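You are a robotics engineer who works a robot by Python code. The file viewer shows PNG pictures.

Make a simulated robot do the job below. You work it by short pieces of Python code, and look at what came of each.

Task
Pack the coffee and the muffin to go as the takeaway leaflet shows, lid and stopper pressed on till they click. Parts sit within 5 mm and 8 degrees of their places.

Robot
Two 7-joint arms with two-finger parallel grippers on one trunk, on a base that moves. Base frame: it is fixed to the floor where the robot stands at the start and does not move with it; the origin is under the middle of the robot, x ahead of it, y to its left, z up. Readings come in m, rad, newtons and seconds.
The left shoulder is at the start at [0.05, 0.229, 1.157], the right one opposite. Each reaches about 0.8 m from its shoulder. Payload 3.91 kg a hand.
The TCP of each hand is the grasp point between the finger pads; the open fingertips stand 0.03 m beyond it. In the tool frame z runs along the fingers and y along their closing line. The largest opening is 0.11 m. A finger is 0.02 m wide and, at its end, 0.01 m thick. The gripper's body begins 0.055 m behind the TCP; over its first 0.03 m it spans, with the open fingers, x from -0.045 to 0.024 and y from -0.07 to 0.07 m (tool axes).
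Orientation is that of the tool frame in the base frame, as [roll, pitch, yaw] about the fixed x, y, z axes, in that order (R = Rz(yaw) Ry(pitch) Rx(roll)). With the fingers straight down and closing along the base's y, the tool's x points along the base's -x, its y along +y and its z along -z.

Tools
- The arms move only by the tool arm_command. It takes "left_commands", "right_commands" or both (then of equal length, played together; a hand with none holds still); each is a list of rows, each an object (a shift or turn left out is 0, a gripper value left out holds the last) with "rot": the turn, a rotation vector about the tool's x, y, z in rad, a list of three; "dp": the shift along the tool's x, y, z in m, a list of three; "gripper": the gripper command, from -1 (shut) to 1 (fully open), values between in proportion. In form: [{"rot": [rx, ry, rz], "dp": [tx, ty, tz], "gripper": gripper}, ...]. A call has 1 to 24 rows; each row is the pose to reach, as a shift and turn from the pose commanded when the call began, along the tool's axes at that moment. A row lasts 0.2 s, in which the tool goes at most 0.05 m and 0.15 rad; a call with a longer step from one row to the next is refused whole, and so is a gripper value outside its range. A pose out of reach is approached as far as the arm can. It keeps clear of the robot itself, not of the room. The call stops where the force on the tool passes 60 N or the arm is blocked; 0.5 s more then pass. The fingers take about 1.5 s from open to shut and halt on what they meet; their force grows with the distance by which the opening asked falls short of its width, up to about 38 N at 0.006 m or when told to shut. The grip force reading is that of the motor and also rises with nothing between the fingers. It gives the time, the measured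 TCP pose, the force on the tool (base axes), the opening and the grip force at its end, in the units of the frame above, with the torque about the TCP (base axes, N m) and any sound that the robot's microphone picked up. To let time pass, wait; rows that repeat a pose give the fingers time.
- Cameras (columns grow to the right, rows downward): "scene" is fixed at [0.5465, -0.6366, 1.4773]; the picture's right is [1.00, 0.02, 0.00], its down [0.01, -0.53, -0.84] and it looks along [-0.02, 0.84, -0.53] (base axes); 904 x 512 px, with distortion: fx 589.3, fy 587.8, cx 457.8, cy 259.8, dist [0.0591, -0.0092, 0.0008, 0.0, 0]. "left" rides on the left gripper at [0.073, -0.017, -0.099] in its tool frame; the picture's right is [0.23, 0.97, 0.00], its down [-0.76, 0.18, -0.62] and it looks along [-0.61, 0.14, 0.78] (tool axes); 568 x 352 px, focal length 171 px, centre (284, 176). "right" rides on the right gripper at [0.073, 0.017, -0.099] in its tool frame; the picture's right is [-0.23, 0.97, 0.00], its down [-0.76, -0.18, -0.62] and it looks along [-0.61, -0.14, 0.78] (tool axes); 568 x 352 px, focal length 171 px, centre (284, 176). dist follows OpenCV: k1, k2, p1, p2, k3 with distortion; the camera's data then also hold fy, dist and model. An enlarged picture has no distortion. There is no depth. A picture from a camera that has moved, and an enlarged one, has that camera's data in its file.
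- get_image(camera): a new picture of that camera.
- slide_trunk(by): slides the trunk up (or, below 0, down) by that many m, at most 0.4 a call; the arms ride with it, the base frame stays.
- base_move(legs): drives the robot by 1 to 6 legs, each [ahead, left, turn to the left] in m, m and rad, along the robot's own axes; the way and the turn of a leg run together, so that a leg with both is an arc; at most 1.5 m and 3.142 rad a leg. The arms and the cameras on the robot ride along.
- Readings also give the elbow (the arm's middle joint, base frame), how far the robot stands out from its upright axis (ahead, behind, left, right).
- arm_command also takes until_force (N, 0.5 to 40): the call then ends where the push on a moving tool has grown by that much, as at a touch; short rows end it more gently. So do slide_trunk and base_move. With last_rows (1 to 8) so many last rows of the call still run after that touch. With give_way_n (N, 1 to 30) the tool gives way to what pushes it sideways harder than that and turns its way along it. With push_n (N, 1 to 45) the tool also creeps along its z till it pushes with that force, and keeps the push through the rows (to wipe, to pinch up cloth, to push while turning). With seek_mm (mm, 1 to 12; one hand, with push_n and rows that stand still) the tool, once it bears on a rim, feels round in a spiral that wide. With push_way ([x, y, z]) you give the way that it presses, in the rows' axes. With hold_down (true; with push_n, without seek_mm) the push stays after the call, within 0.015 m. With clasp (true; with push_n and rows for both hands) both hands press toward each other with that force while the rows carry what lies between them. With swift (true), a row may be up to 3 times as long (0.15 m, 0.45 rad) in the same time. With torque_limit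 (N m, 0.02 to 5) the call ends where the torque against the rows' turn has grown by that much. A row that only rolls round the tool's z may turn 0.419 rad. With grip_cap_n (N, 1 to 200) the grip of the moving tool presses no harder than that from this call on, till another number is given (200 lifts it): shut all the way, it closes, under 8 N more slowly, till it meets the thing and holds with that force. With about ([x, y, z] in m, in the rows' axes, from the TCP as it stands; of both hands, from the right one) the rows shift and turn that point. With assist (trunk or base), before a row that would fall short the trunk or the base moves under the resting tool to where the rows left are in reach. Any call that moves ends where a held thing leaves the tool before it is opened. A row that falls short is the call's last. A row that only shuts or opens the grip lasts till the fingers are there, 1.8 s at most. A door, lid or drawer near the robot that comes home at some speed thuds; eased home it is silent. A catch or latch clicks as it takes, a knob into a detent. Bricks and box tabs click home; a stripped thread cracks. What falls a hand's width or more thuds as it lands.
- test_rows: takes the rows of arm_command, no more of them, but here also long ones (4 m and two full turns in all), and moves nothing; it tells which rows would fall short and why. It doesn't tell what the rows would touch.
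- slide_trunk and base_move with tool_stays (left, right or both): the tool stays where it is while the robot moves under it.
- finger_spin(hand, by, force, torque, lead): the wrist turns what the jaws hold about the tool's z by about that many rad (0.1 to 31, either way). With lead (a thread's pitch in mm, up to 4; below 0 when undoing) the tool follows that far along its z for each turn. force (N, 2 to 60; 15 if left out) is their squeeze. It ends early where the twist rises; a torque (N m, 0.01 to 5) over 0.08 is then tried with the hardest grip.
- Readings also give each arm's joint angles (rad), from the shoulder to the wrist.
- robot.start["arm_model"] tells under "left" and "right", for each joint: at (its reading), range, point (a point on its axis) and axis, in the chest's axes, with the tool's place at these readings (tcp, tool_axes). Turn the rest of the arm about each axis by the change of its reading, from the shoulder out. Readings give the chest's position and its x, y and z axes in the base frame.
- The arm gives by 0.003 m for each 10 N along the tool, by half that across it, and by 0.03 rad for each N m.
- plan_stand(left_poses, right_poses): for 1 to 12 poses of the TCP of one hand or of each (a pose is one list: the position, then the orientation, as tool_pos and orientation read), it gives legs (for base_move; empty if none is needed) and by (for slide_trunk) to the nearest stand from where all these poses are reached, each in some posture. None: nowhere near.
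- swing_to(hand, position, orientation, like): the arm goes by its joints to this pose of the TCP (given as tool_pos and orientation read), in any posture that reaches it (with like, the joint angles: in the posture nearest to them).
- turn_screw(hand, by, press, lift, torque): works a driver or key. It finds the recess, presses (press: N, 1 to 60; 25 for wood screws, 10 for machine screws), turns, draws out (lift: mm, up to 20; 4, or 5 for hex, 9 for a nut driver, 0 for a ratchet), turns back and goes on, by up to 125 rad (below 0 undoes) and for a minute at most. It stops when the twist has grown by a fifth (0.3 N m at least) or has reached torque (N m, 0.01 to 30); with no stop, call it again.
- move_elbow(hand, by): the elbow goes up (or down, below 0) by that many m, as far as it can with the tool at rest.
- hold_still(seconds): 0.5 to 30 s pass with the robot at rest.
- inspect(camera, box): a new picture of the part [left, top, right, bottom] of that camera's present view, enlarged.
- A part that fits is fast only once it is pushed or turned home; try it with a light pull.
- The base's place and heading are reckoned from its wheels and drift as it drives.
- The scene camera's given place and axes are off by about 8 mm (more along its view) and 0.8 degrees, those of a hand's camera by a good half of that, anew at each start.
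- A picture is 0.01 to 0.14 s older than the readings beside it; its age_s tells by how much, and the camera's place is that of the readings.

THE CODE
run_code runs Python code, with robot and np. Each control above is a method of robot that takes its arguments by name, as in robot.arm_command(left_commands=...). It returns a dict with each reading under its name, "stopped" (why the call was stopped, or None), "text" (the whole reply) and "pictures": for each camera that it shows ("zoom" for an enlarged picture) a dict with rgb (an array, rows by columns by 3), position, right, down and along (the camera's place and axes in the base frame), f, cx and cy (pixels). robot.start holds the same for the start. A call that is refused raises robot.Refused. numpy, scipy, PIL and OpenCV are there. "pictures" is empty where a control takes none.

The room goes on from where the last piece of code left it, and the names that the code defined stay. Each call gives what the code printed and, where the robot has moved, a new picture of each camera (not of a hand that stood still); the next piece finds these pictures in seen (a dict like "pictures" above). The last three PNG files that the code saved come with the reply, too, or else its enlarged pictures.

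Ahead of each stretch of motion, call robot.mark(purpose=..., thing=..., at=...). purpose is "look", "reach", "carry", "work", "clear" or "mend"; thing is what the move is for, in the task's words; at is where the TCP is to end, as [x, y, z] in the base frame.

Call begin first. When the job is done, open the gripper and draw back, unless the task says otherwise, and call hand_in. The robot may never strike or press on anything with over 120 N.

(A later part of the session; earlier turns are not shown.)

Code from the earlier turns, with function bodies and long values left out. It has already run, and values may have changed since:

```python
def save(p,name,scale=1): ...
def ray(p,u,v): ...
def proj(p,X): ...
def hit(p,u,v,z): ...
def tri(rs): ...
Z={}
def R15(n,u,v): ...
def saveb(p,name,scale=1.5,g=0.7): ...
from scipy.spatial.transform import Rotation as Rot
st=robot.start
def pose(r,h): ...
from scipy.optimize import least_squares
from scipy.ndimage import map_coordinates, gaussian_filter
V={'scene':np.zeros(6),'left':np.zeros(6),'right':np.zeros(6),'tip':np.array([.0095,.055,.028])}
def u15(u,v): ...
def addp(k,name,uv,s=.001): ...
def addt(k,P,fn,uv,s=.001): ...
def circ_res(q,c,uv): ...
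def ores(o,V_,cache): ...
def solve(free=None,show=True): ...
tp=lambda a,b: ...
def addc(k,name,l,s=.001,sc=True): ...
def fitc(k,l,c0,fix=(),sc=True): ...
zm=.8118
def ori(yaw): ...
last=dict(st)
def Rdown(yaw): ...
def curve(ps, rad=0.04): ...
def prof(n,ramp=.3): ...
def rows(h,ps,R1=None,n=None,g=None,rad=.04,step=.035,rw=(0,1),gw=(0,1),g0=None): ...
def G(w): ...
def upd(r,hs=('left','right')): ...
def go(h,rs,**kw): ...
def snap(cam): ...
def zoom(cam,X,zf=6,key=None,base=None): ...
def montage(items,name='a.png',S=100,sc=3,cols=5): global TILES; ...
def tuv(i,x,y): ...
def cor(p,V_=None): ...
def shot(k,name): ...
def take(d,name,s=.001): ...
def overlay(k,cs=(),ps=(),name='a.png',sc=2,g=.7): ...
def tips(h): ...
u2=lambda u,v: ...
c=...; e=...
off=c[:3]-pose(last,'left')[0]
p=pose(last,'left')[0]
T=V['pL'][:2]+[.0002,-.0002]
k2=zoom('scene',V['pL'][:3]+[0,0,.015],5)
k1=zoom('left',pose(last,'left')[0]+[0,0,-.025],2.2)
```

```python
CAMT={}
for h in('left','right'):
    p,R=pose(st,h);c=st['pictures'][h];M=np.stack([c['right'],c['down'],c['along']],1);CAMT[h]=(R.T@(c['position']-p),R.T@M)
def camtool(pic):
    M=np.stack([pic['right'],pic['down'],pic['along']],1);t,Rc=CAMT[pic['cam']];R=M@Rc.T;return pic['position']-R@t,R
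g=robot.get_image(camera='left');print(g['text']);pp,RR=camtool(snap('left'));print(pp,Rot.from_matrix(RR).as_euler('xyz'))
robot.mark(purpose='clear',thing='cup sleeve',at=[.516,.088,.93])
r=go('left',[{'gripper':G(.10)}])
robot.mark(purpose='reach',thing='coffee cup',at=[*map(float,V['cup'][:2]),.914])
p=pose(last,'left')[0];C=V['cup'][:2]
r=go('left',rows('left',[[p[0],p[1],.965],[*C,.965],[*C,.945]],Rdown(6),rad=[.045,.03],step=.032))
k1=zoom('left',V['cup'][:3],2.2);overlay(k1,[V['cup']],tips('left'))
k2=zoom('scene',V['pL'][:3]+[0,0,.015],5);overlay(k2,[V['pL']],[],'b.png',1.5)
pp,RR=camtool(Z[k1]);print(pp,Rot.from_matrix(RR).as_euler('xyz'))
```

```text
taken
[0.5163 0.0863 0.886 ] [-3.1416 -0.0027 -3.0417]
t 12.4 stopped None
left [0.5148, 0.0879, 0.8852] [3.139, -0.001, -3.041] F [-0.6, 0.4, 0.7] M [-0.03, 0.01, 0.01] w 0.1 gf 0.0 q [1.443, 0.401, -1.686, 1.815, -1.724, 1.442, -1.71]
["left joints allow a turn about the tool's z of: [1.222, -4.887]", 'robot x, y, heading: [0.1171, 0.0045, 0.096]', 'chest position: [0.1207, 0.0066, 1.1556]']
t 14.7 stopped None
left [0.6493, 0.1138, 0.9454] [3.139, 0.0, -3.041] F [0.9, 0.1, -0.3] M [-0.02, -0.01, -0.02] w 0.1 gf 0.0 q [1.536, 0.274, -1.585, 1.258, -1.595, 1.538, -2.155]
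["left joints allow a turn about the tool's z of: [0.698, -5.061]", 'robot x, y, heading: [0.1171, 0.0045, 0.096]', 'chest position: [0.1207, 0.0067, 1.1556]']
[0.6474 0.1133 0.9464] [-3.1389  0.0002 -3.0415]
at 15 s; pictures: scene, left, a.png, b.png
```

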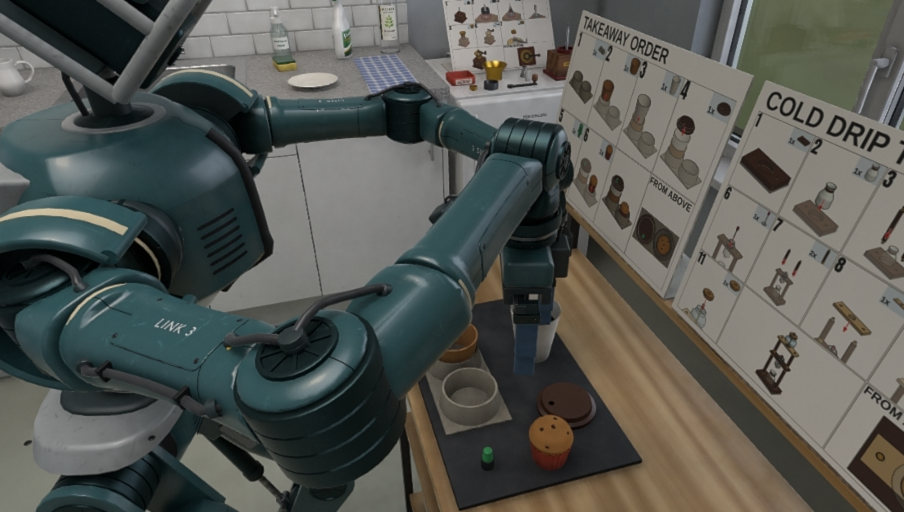

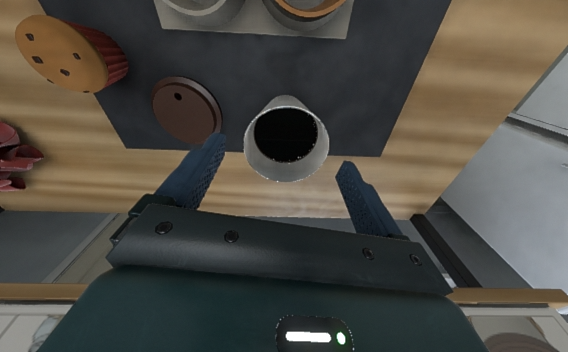

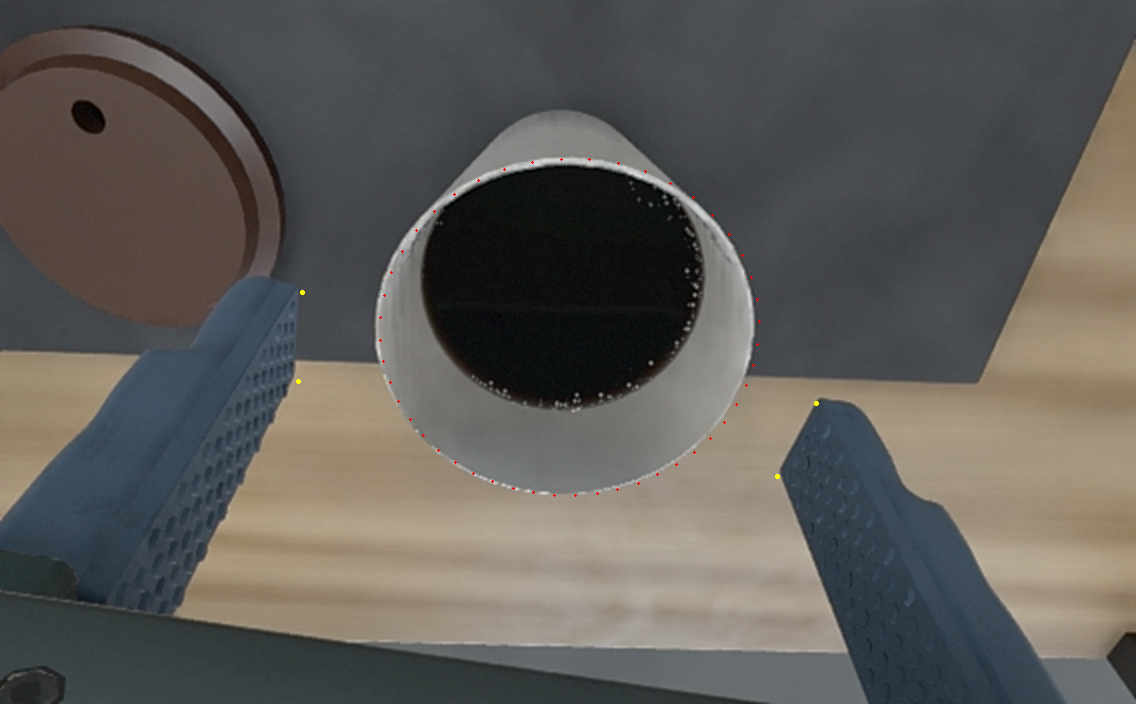

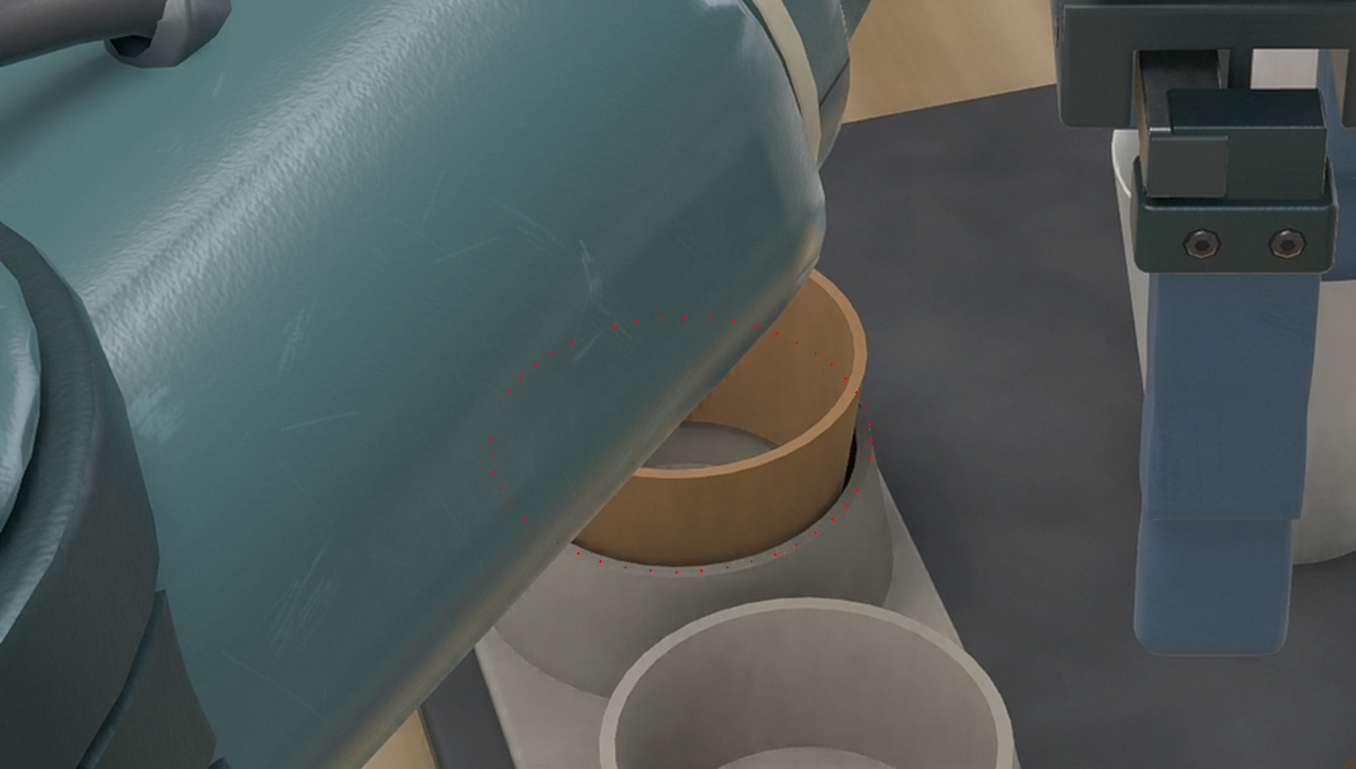

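```python
TC={}
def mkTC():
    for h,k in(('left','l0'),('right','r0')):
        p,R=pose(st,h);c=cor(Z[k]);M=np.stack([c['right'],c['down'],c['along']],1);TC[h]=(R.T@(c['position']-p),R.T@M)
mkTC()
_cor=cor
def cor(p,V_=None):
    if 'P' in p:
        t,Rc=TC[p['cam']];P,R=p['P'];q=dict(p);q['position']=P+R@t;q['right'],q['down'],q['along']=(R@Rc).T;return q
    return _cor(p,V_)
def rel(k):
    Z[k]['P']=pose(last,Z[k]['cam']);return k
def edgefit(k,c0,fix=(),w=5,arcs=None,pol=0,n=120,it=3,ch=None):
    q=cor(Z[k]);img=Z[k]['rgb'].astype(float);img=(img.mean(2) if ch is None else img@np.array(ch));img=gaussian_filter(img,.7);c=np.array(c0,float)
    a=np.linspace(0,360,n,endpoint=False)
    if arcs: a=np.concatenate([np.arange(x,y,360/n) for x,y in arcs])
    a=np.radians(a);fr=[i for i in range(4) if i not in fix]
    for j in range(it):
        pt=lambda a,dr=0:np.stack([c[0]+(c[3]+dr)*np.cos(a),c[1]+(c[3]+dr)*np.sin(a),np.full_like(a,c[2])],1)
        A=proj(q,pt(a));T=proj(q,pt(a+1e-3))-A;T/=np.linalg.norm(T,axis=1,keepdims=True);N=np.stack([T[:,1],-T[:,0]],1);N*=np.sign(((proj(q,pt(a,1e-4))-A)*N).sum(1))[:,None]
        ww=w if j==0 else max(2,w/2);s=np.arange(-ww,ww+.01,.1);U=A[:,None]+s[None,:,None]*N[:,None]
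        pr=map_coordinates(img,[U[...,1],U[...,0]],order=3,mode='nearest');gr=np.gradient(pr,axis=1);gr=np.abs(gr) if pol==0 else gr*pol
        i=gr.argmax(1);ok=(i>1)&(i<len(s)-2)&(A[:,0]>3)&(A[:,1]>3)&(A[:,0]<img.shape[1]-4)&(A[:,1]<img.shape[0]-4)&(gr.max(1)>.1);uv=U[np.arange(len(a)),i][ok]
        def F(x):
            cc=c.copy();cc[fr]=x;return circ_res(q,cc,uv)
        r=least_squares(F,c[fr],x_scale=.001,loss='cauchy',f_scale=.6);c[fr]=r.x
    inl=np.abs(r.fun)<1
    print(k,c.round(4),'inl',inl.sum(),'/',len(a),'rms',np.sqrt(np.mean(r.fun[inl]**2)).round(2));return c,uv[inl]
rel(k1)
c,e=fitc(k1,[u2(*x) for x in [(375,330),(565,157),(755,325),(565,495)]],V['cup'],(3,),sc=False);print(c,e)
c,_=edgefit(k1,c,(3,),3,pol=-1);cupc=c;print(c[:3]-pose(last,'left')[0])
s_,_=edgefit(k2,[.5157,.087,.8735,.0398],(2,3),4,arcs=[(-100,40)],pol=-1)
pr_,_=edgefit(k2,V['pR']+[0,-.0015,0,0],(2,3),4,arcs=[(0,180)],pol=-1)
```

```text
[0.6496 0.1152 0.9024 0.04  ] 0.0
l_44 [0.6498 0.115  0.9022 0.04  ] inl 109 / 120 rms 0.25
[ 0.0005  0.0012 -0.0432]
s_45 [0.5158 0.086  0.8735 0.0398] inl 47 / 47 rms 0.16
s_45 [ 0.5429 -0.0014  0.847   0.0409] inl 60 / 60 rms 0.14
at 15 s; pictures: none, as the robot has not moved
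```

```python
r=go('left',rows('left',[[*cupc[:2],cupc[2]+.008]],None,n=4))
r=go('left',[{'gripper':-1}],grip_cap_n=10)
k1=rel(zoom('left',V['cup'][:3],2.2));p=pose(last,'left')[0]
c,_=edgefit(k1,[p[0],p[1],p[2]-.008,.04],(3,),6,pol=-1,arcs=[(-60,70),(130,240)]);off=c[:3]-p;print(off)
overlay(k1,[c],tips('left'))
```

```text
t 15.9 stopped None
left [0.6481, 0.1162, 0.9109] [3.141, 0.001, -3.041] F [-0.7, 0.5, 0.2] M [0.02, 0.04, -0.01] w 0.1 gf 0.0 q [1.482, 0.272, -1.613, 1.243, -1.632, 1.48, -2.166]
["left joints allow a turn about the tool's z of: [0.698, -5.236]", 'robot x, y, heading: [0.1171, 0.0045, 0.096]', 'chest position: [0.1207, 0.0066, 1.1556]']
t 17.8 stopped None
left [0.6483, 0.1159, 0.9109] [-3.141, 0.001, -3.041] F [0.5, -0.2, -0.3] M [0.0, -0.04, -0.03] w 0.0791 gf 11.0 q [1.482, 0.272, -1.613, 1.243, -1.632, 1.478, -2.166]
["left joints allow a turn about the tool's z of: [0.698, -5.236]", 'robot x, y, heading: [0.1171, 0.0045, 0.096]', 'chest position: [0.1207, 0.0066, 1.1556]']
l_46 [0.6479 0.1154 0.9032 0.04  ] inl 66 / 81 rms 0.36
[-0.0004 -0.0005 -0.0077]
at 18 s; pictures: scene, left, a.png
```

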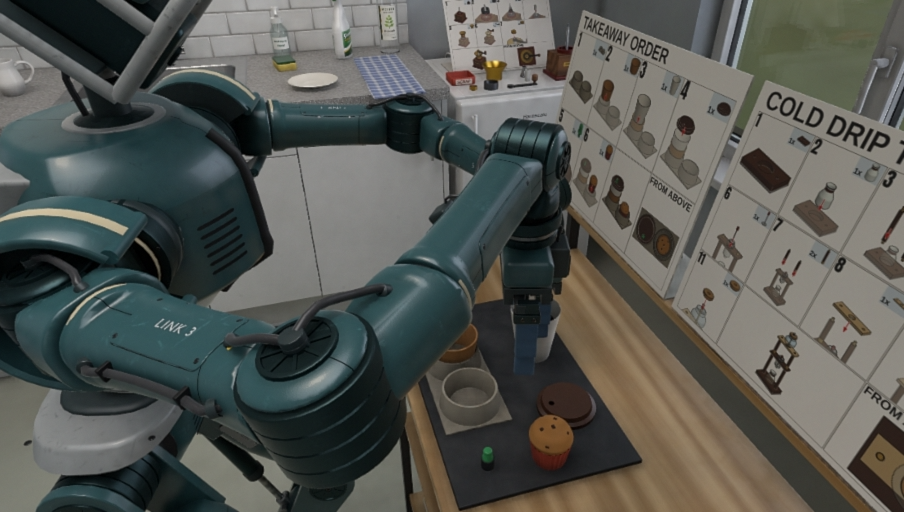

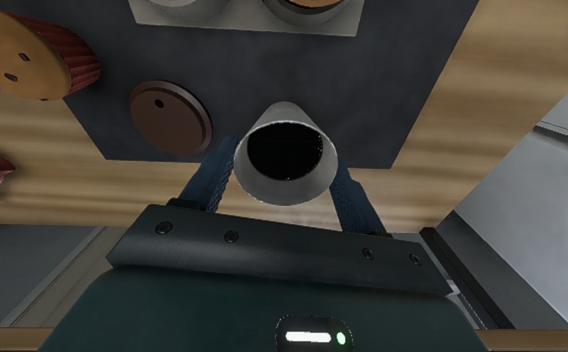

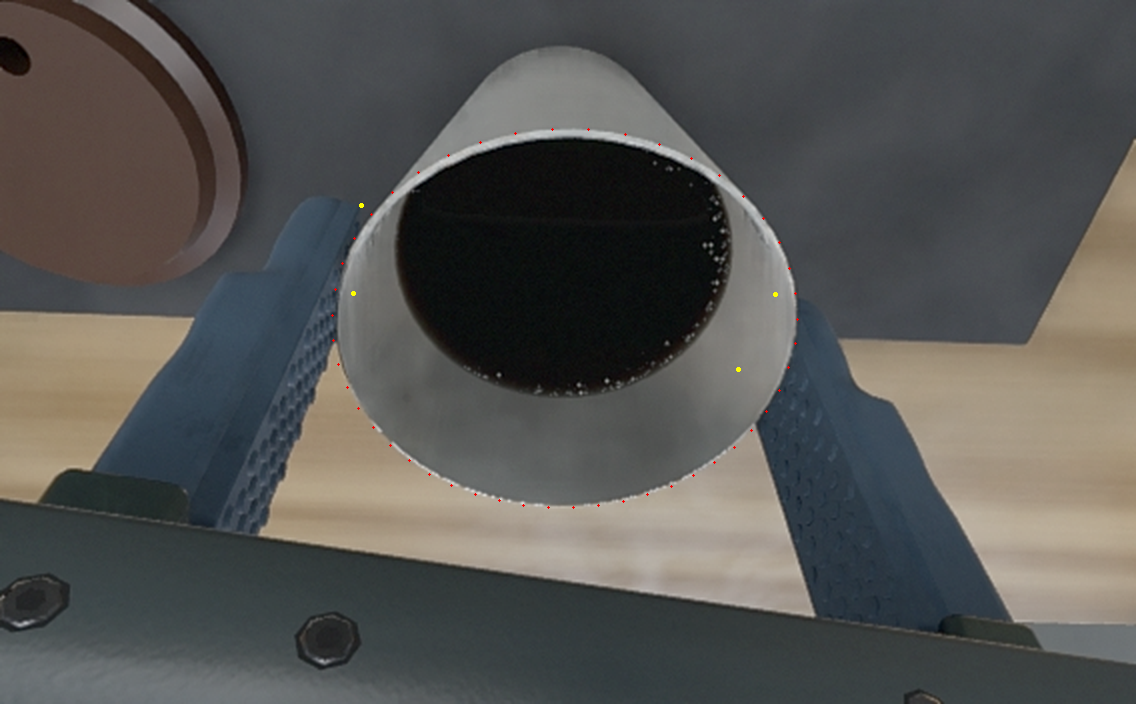

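```python
T=np.array([.5159,.0861])-off[:2]
robot.mark(purpose='carry',thing='coffee cup',at=[*map(float,T),.915])
p=pose(last,'left')[0]
rs=rows('left',[[p[0],p[1],.997],[*T,.997],[*T,.979]],None,rad=[.045,.03],n=18)
print(robot.test_rows(left_commands=rs)['text'])
r=go('left',rs)
p=pose(last,'left')[0]
k1=rel(zoom('left',p+[0,0,-.05],2.5))
c,_=edgefit(k1,[*(p+off),.04],(3,),6,pol=-1,arcs=[(-60,70),(130,240)]);print(c[:3]-p)
overlay(k1,[c,s_,[c[0],c[1],c[2]-.092,.0272]],tips('left'))
k2=zoom('scene',V['pL'][:3]+[0,0,.03],5);overlay(k2,[s_,[c[0],c[1],c[2]-.092,.0272]],[],'b.png',1.5)
```

```text
every row is in reach
t 21.8 stopped None
left [0.5166, 0.0868, 0.9768] [-3.141, 0.001, -3.041] F [0.0, 0.0, -2.4] M [-0.03, -0.01, 0.0] w 0.0791 gf 10.5 q [1.597, 0.412, -1.562, 1.848, -1.545, 1.581, -1.705]
["left joints allow a turn about the tool's z of: [1.222, -4.712]", 'robot x, y, heading: [0.1171, 0.0045, 0.096]', 'chest position: [0.1208, 0.0067, 1.1553]']
l_47 [0.5163 0.0864 0.9689 0.04  ] inl 67 / 81 rms 0.33
[-0.0003 -0.0004 -0.0079]
at 22 s; pictures: scene, left, a.png, b.png
```

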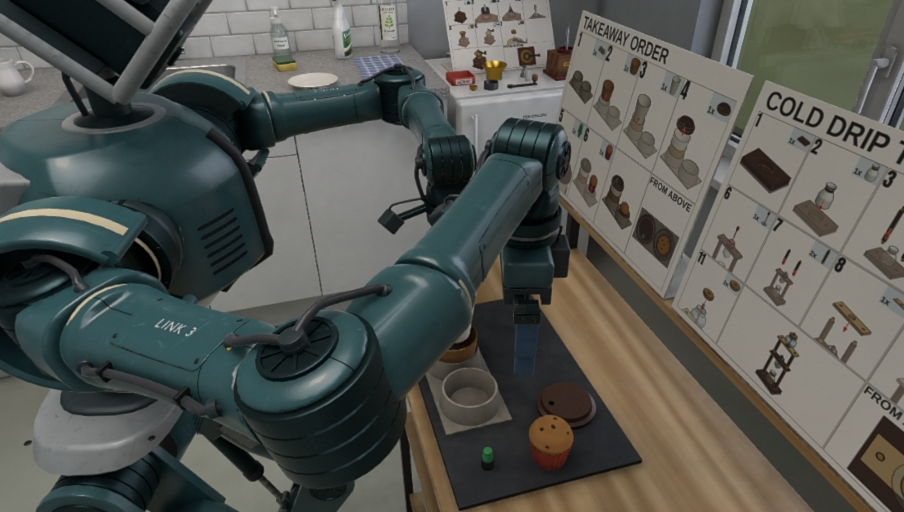

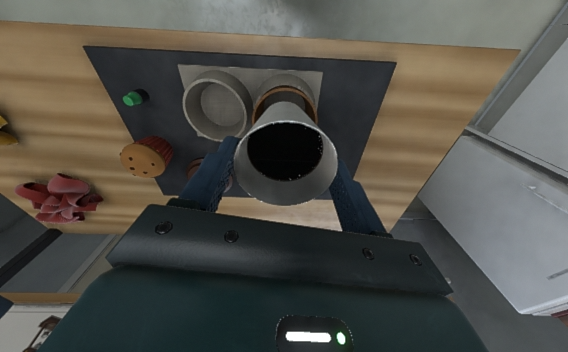

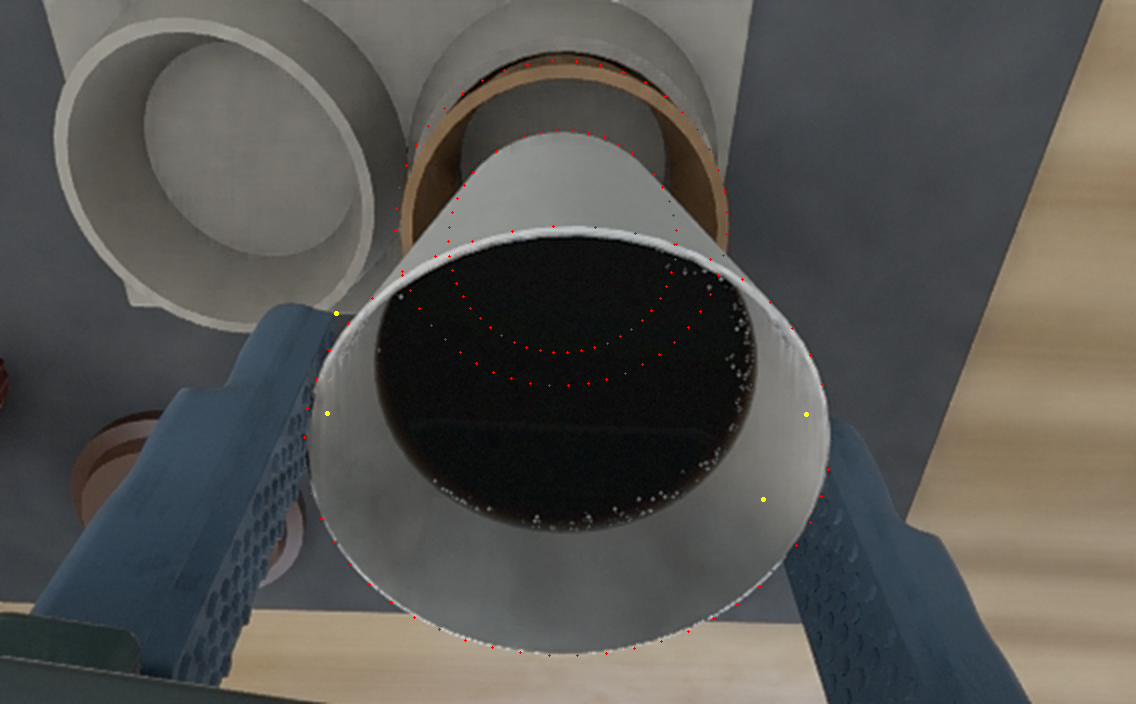

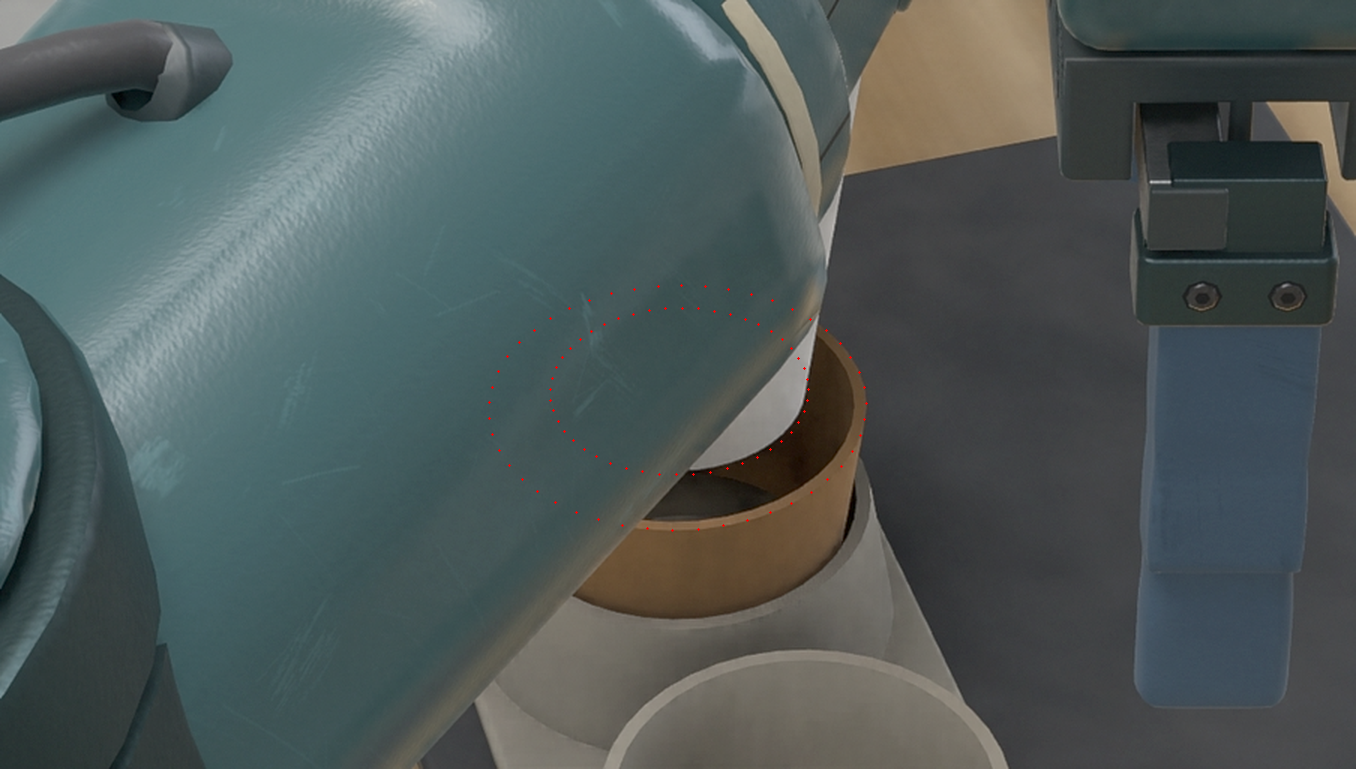

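```python
p=pose(last,'left')[0]
r=go('left',rows('left',[[p[0]+.0003,p[1]+.0001,.910]],None,n=14),until_force=4)
p=pose(last,'left')[0]
k1=rel(zoom('left',p+[0,0,-.03],2.2))
c,_=edgefit(k1,[*(p+off),.04],(3,),6,pol=-1,arcs=[(-60,70),(130,240)]);print(c[:3]-p)
overlay(k1,[c,s_],tips('left'))
k2=zoom('scene',V['pL'][:3]+[0,0,.03],5);overlay(k2,[s_,c],[],'b.png',1.5)
```

```text
t 25.4 stopped stopped in row 14 (left hand): the force on the tool changed by as much as was asked; the commanded pose now lies on the row's line, as far along as the tool got
left [0.5186, 0.0859, 0.9138] [3.141, 0.001, -3.041] F [0.2, 0.4, -1.7] M [0.03, -0.01, 0.0] w 0.0791 gf 10.7 q [1.491, 0.407, -1.644, 1.829, -1.67, 1.487, -1.71]
["left joints allow a turn about the tool's z of: [1.222, -4.712]", 'robot x, y, heading: [0.1171, 0.0045, 0.096]', 'chest position: [0.1207, 0.0066, 1.1553]', "stopped in row 14 (left hand): the force on the tool changed by as much as was asked; the commanded pose now lies on the row's line, as far along as the tool got"]
l_49 [0.5183 0.0855 0.9056 0.04  ] inl 77 / 81 rms 0.18
[-0.0003 -0.0004 -0.0082]
at 25 s; pictures: scene, left, a.png, b.png
```

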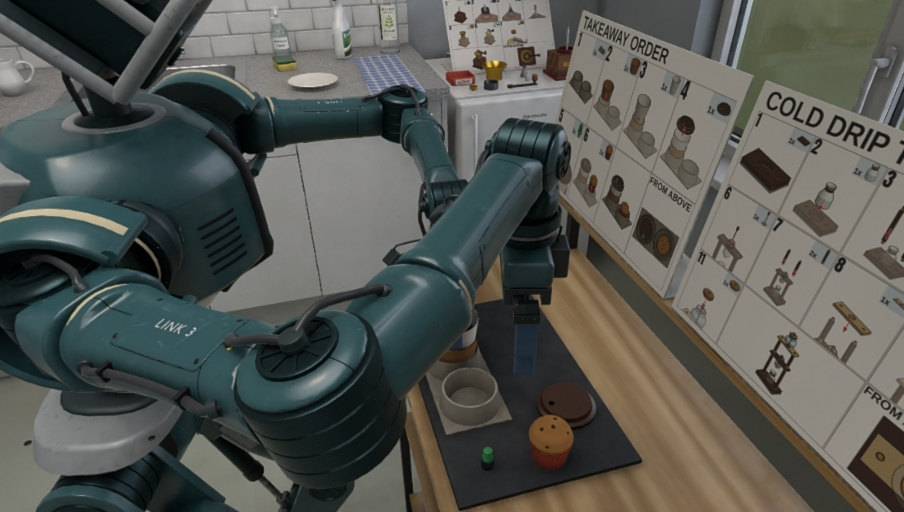

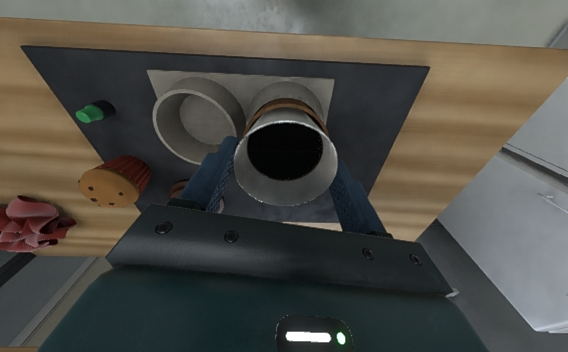

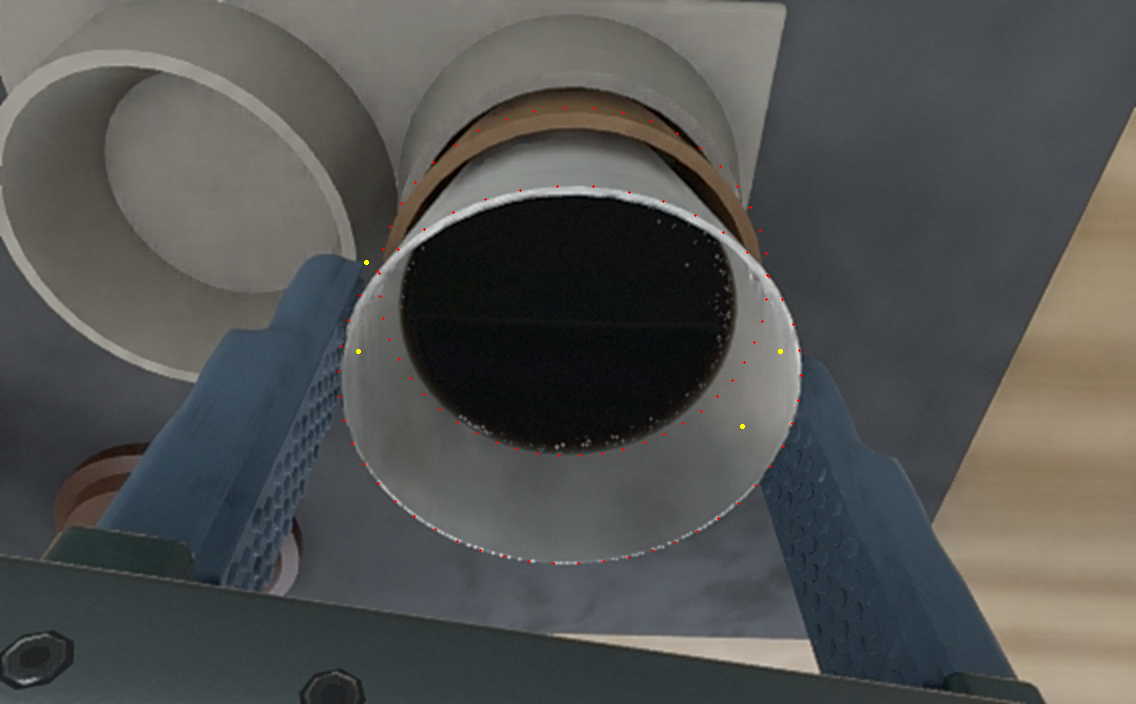

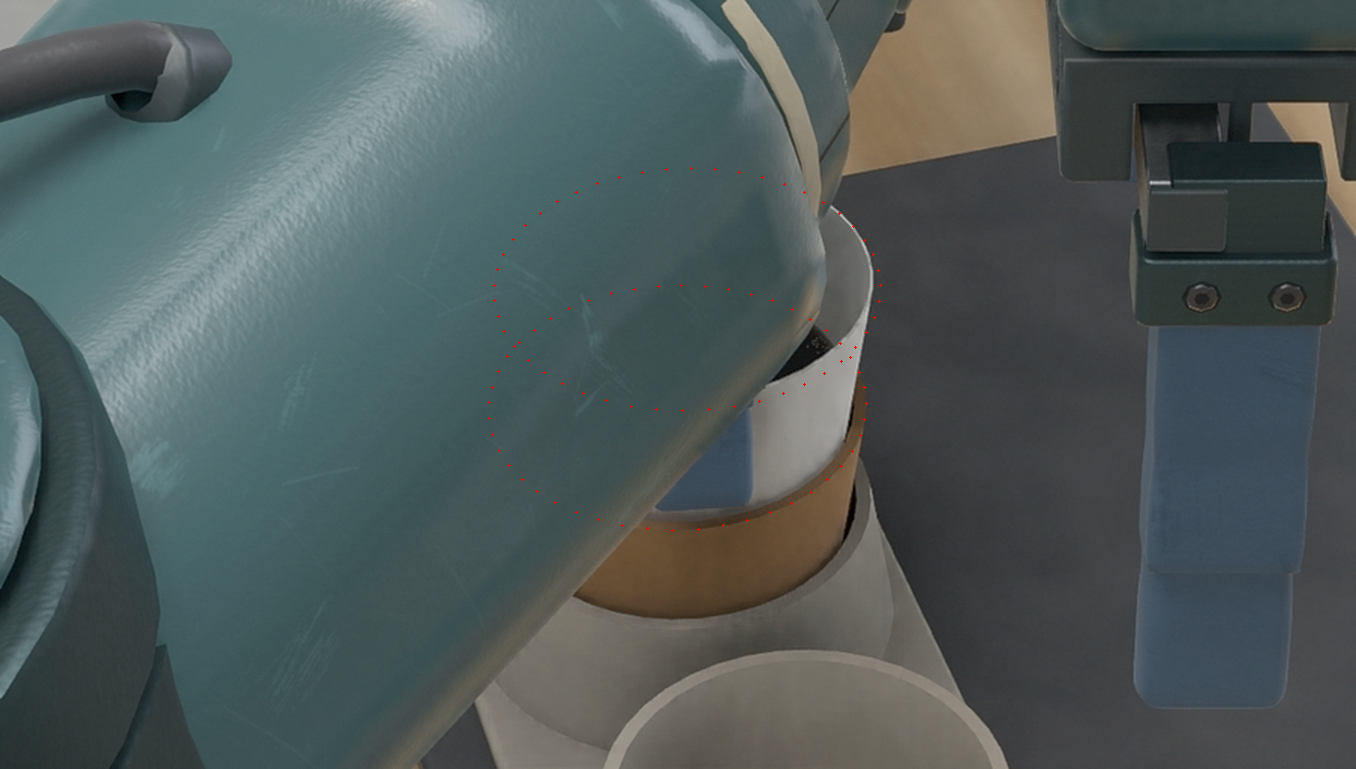

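```python
ks=zoom('scene',[.686,-.007,.825],6)
lt,_=edgefit(ks,[.686,-.0072,.8275,.036],(2,),6,arcs=[(-150,-20),(50,120)],ch=[1,0,0],pol=-1)
kr=zoom('right',[.686,-.007,.825],6);shot(kr,'2')
lt2,_=edgefit(kr,lt,(2,),5,arcs=[(100,330)],ch=[1,0,0],pol=-1)
overlay(ks,[lt,[*lt[:2],.8105,.0428]],[V['hole']],'a.png',1.5,.55);overlay(kr,[lt2],[V['hole']],'b.png',2,.55)
print('lid bot',fitc('s3',[(654,228),(675,290),(930,402),(1020,372),(1075,305)],[*lt[:2],zm,.045],(0,1)))
print('lid skirt top',fitc('s3',[(653,205),(680,128),(700,293),(925,380),(1030,342),(1088,240),(1060,160)],[*lt[:2],zm,.045],(0,1)))
print('lid dome bot',fitc('s3',[(683,195),(730,286),(910,351),(1010,319),(1060,245)],[*lt[:2],zm,.04],(0,1)))
```

```text
s_51 [ 0.686  -0.007   0.8275  0.0359] inl 67 / 68 rms 0.2
r_52 [ 0.6859 -0.0071  0.8275  0.0359] inl 77 / 77 rms 0.12
lid bot (array([ 0.686 , -0.007 ,  0.8113,  0.0429]), np.float64(1.3))
lid skirt top (array([ 0.686 , -0.007 ,  0.8189,  0.0432]), np.float64(2.5))
lid dome bot (array([ 0.686 , -0.007 ,  0.8207,  0.0377]), np.float64(1.1))
at 25 s; pictures: a.png, b.png
```

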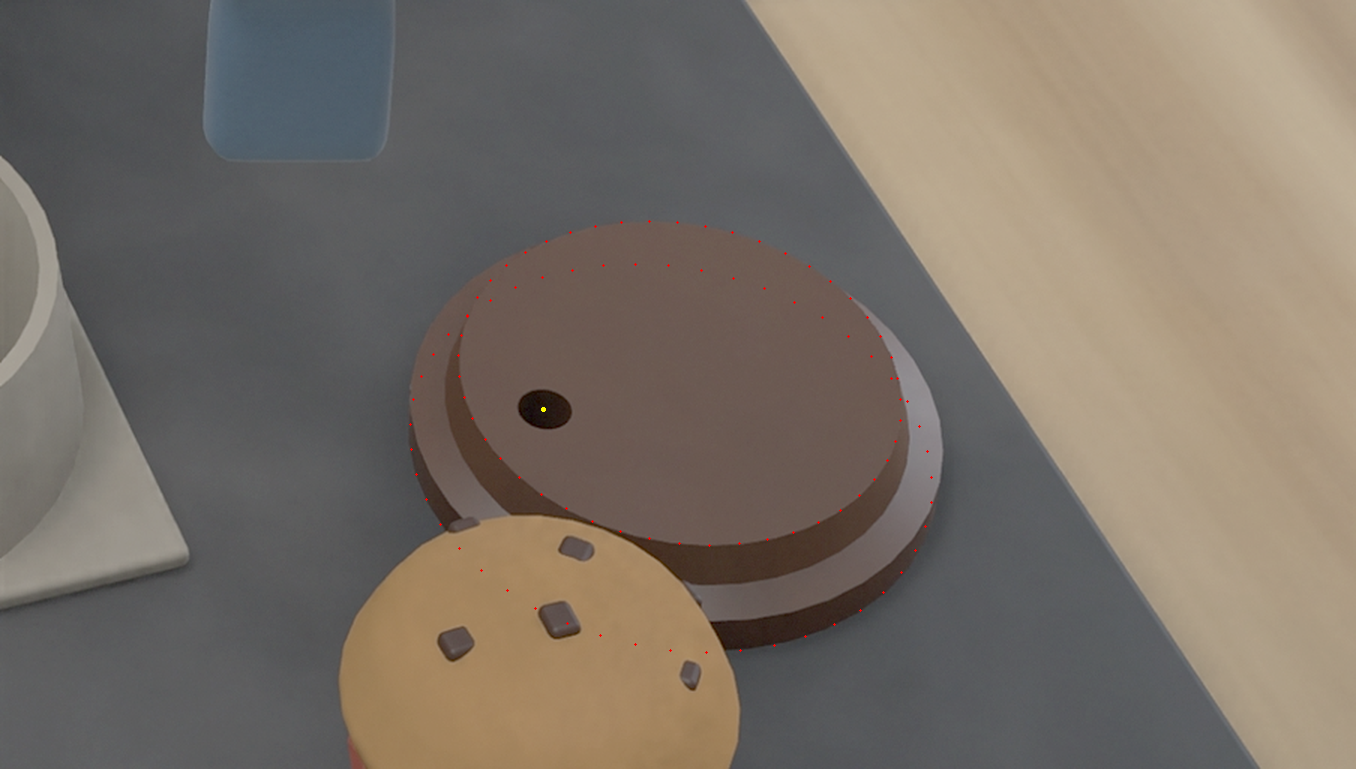

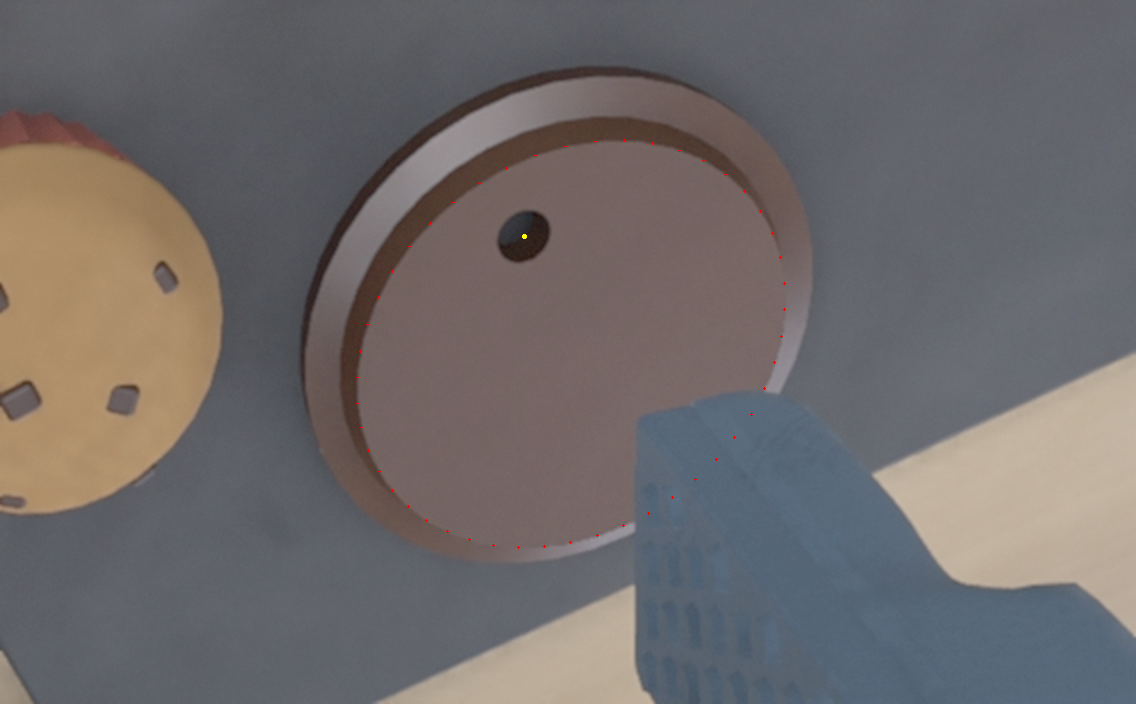

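```python
p=pose(last,'left')[0]
YR=-73
rl=rows('left',[[p[0]-.001,p[1],1.0],[.45,.32,1.02]],Rdown(-20),rad=.05,n=16,rw=(.2,1))
rr=rows('right',[[.686,-.007,.94],[.686,-.007,.872]],Rdown(YR),n=16,rad=.05,rw=(0,.92),g=G(.104))
print(robot.test_rows(left_commands=rl,right_commands=rr)['text'])
robot.mark(purpose='clear',thing='coffee cup',at=[.45,.32,1.02])
r=go('left',[{'gripper':G(.10)}])
robot.mark(purpose='reach',thing='lid',at=[.686,-.007,.841])
r=upd(robot.arm_command(left_commands=rl,right_commands=rr))
k1=zoom('right',lt[:3],2.5);overlay(k1,[lt],tips('right')+[V['hole']])
k2=zoom('scene',lt[:3]+[0,0,.01],5);overlay(k2,[lt],tips('right'),'b.png',1.5)
k3=zoom('left',[.516,.086,.89],3);overlay(k3,[s_,[.5165,.0865,.906,.04]],[],'c.png')
```

```text
every row is in reach
t 26.1 stopped None
left [0.5187, 0.0859, 0.9138] [-3.141, 0.001, -3.041] F [0.5, 0.0, 0.8] M [-0.02, 0.02, 0.0] w 0.1002 gf 0.0 q [1.491, 0.407, -1.644, 1.829, -1.67, 1.487, -1.71]
["left joints allow a turn about the tool's z of: [1.222, -4.712]", 'robot x, y, heading: [0.1171, 0.0045, 0.096]', 'chest position: [0.1207, 0.0066, 1.1554]']
t 29.5 stopped None
left [0.4455, 0.3215, 1.0185] [-3.141, 0.004, 2.797] F [-1.3, -0.2, 0.7] M [0.01, 0.05, 0.01] w 0.1002 gf 0.2 q [1.623, 1.23, -1.44, 2.192, -1.452, 1.703, -2.616]
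right [0.6849, -0.0069, 0.8727] [3.14, -0.004, 1.871] F [0.7, 0.3, 0.2] M [0.01, -0.01, 0.01] w 0.1039 gf 0.0 q [1.456, 0.23, -1.696, 1.086, -1.599, 1.384, -0.904]
["left joints allow a turn about the tool's z of: [0.349, -5.585]", "right joints allow a turn about the tool's z of: [3.84, -2.094]", 'robot x, y, heading: [0.1171, 0.0045, 0.096]', 'chest position: [0.1208, 0.0066, 1.1559]']
at 30 s; pictures: scene, right, left, a.png, b.png, c.png
```

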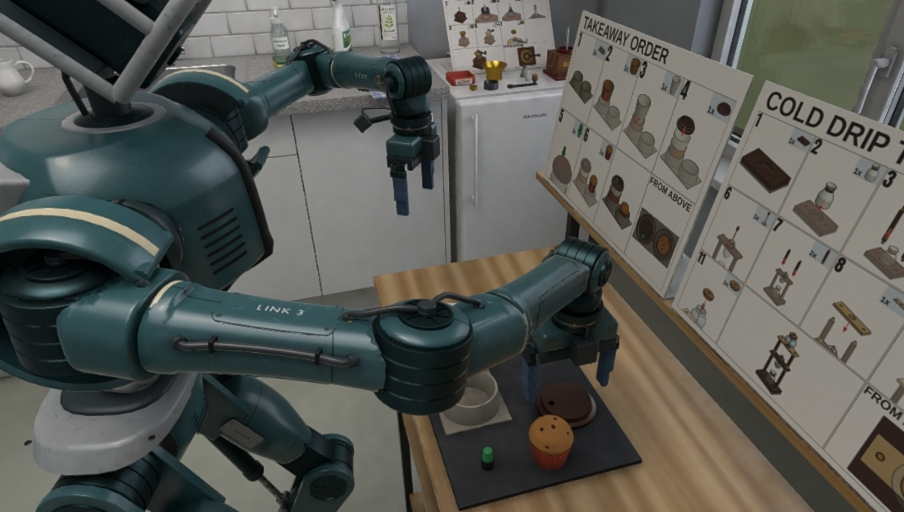

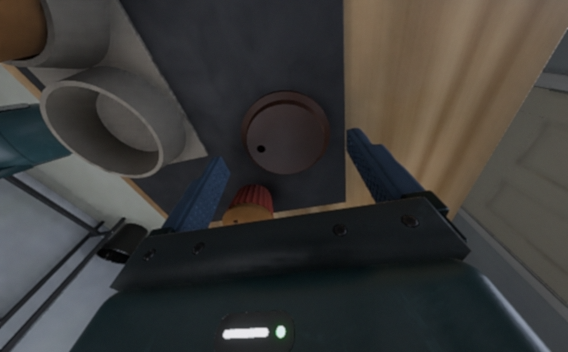

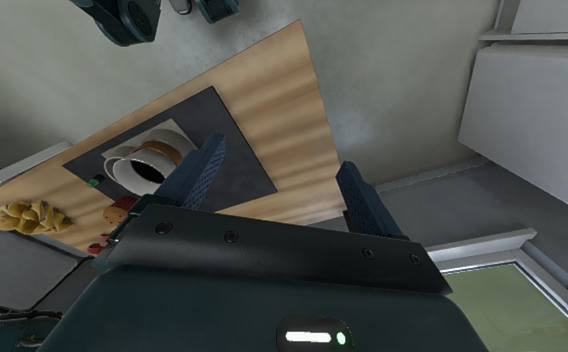

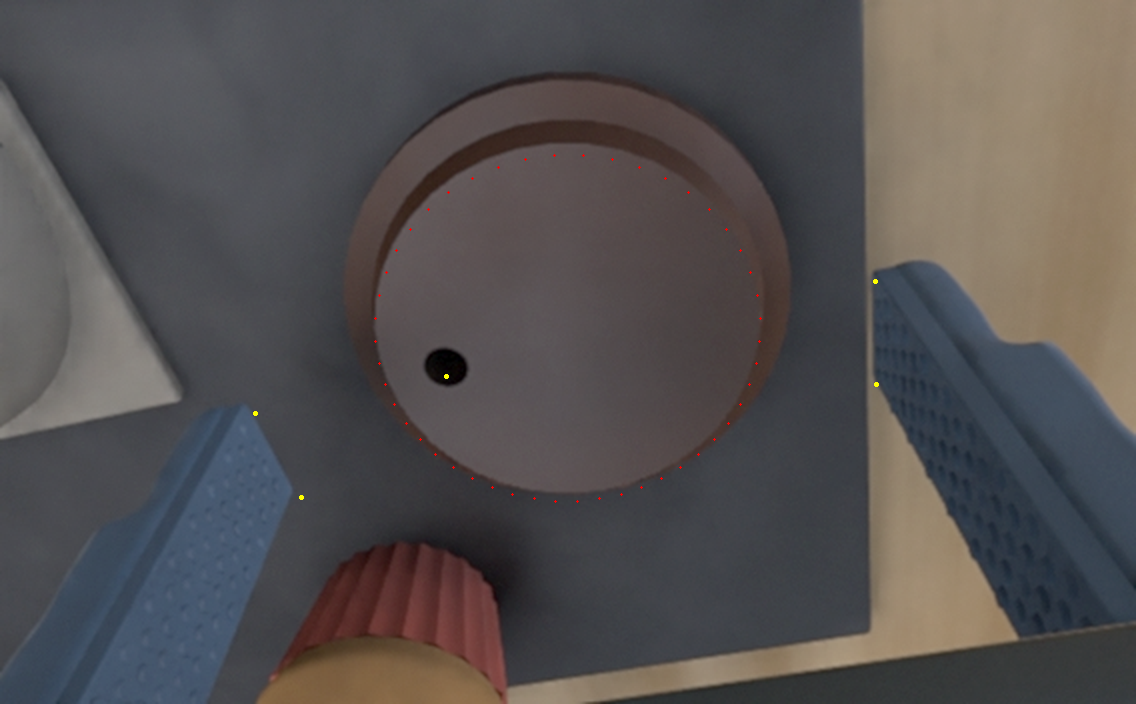

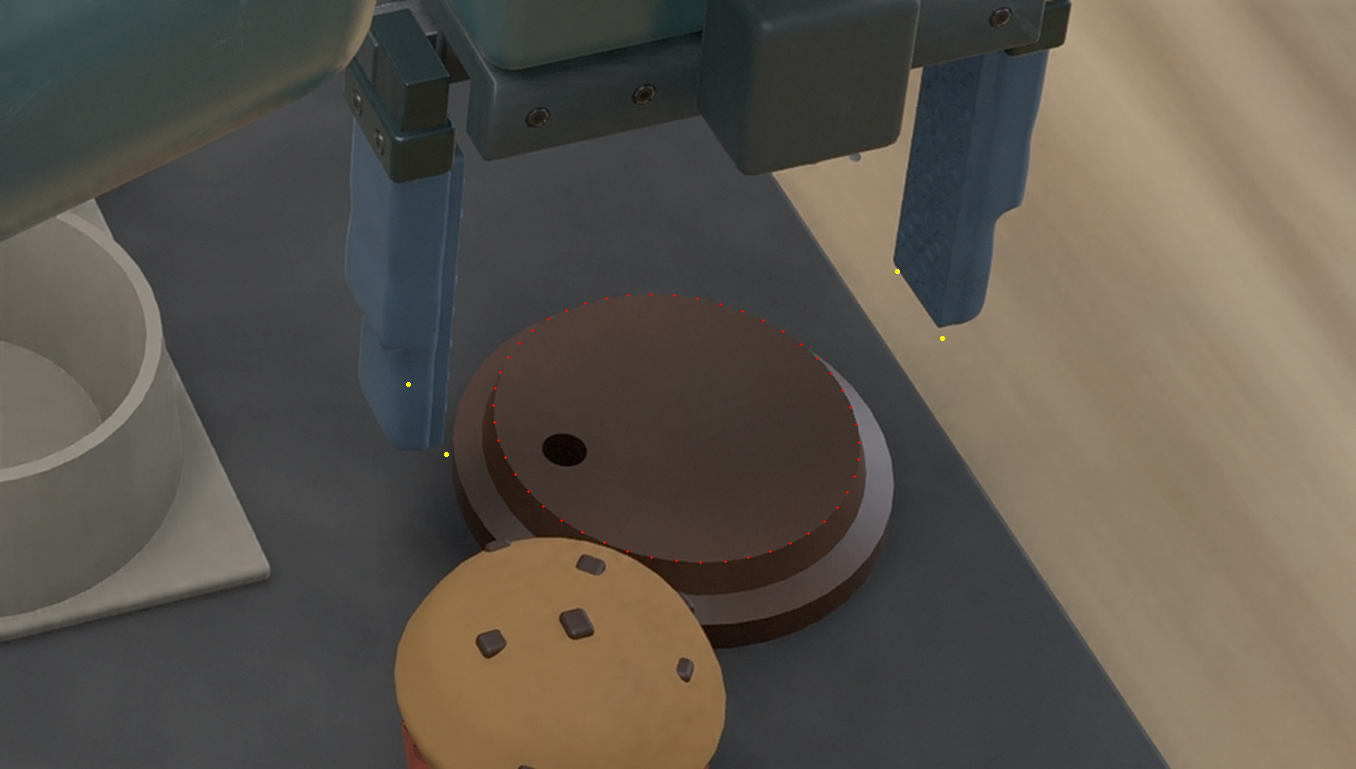

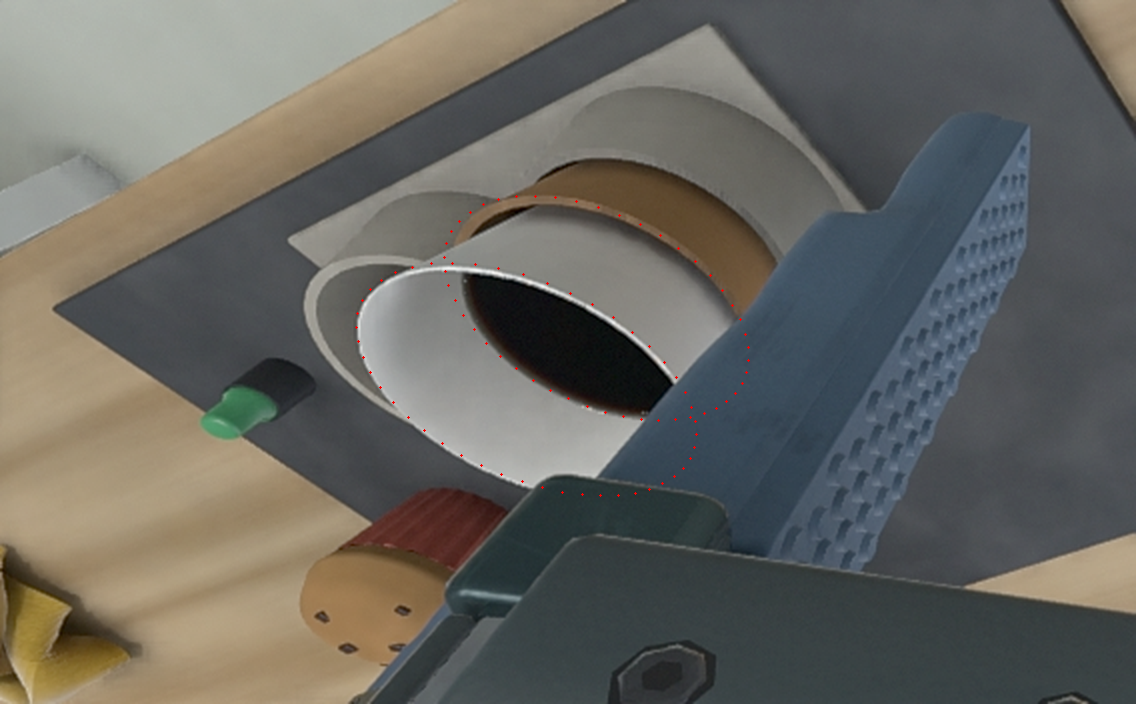

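```python
def locate(h,hand=(),circ=(),scn=(),pr=(.002,.004)):
    p0,R0=pose(last,h)
    def mk(x): return p0+x[:3],Rot.from_rotvec(x[3:]).as_matrix()@R0
    def F(x):
        P=mk(x);o=[x[:3]/pr[0],x[3:]/pr[1]]
        for k,X,uv in hand: q=cor(dict(Z[k],P=P));o.append((proj(q,X)[0]-uv)/q['f']/.002)
        for k,c,uv in circ: q=cor(dict(Z[k],P=P));o.append(circ_res(q,c,uv)/q['f']/.001*np.sqrt(6/len(uv)))
        for k,t,uv in scn: q=cor(Z[k]);o.append((proj(q,P[0]+P[1]@t)[0]-uv)/q['f']/.0005)
        return np.concatenate(o)
    r=least_squares(F,np.zeros(6),x_scale=.001);P=mk(r.x);print('delta',r.x.round(4),'cost',round(r.cost,1),'pos',P[0],'eul',Rot.from_matrix(P[1]).as_euler('xyz'));return P
rel(k1)
c,e=fitc(k1,[u2(*x) for x in [(375,315),(570,143),(763,310),(570,492)]],lt,(3,),sc=False)
c,uv=edgefit(k1,c,(3,),3,arcs=[(70,330)],ch=[1,0,0]);print(c[:3]-pose(last,'right')[0])
w=last['right_width']/2+.0009;tx,tz=V['tip'][0],V['tip'][2]
P=locate('right',[(k1,V['hole'],u2(446,367)),(k1,V['matBR'],u2(871,632))],[(k1,lt,uv)],[(k2,[tx,w,tz],u15(893,262)),(k2,[-tx,w,tz],u15(939,328)),(k2,[-tx,-w,tz],u15(442,445))])
q=cor(dict(Z[k1],P=P))
print(tri([ray(q,*u2(874,271)),ray(cor(Z[k2]),*u15(893,262))]),P[0]+P[1]@[tx,w,tz])
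print(tri([ray(q,*u2(293,489)),ray(cor(Z[k2]),*u15(442,445))]),P[0]+P[1]@[-tx,-w,tz])
pp,RR=camtool(Z[k1]);print(pp,Rot.from_matrix(RR).as_euler('xyz'))
```

```text
r_53 [ 0.687  -0.0073  0.8259  0.0359] inl 86 / 87 rms 0.24
[ 0.0021 -0.0004 -0.0468]
delta [-0.0009  0.0004  0.002   0.0033  0.0017 -0.002 ] cost 4.1 pos [ 0.684  -0.0065  0.8747] eul [ 3.1406 -0.0077  1.869 ]
(array([0.7316, 0.0186, 0.847 ]), [np.float64(0.0001592636737291744), np.float64(0.0001592636737290454)]) [0.7317 0.0184 0.8467]
(array([ 0.6364, -0.0309,  0.8464]), [np.float64(3.692528456891018e-05), np.float64(3.6925284568709955e-05)]) [ 0.6363 -0.0311  0.8464]
[ 0.6838 -0.0049  0.873 ] [-3.1402 -0.0015  1.8674]
at 30 s; pictures: none, as the robot has not moved
```

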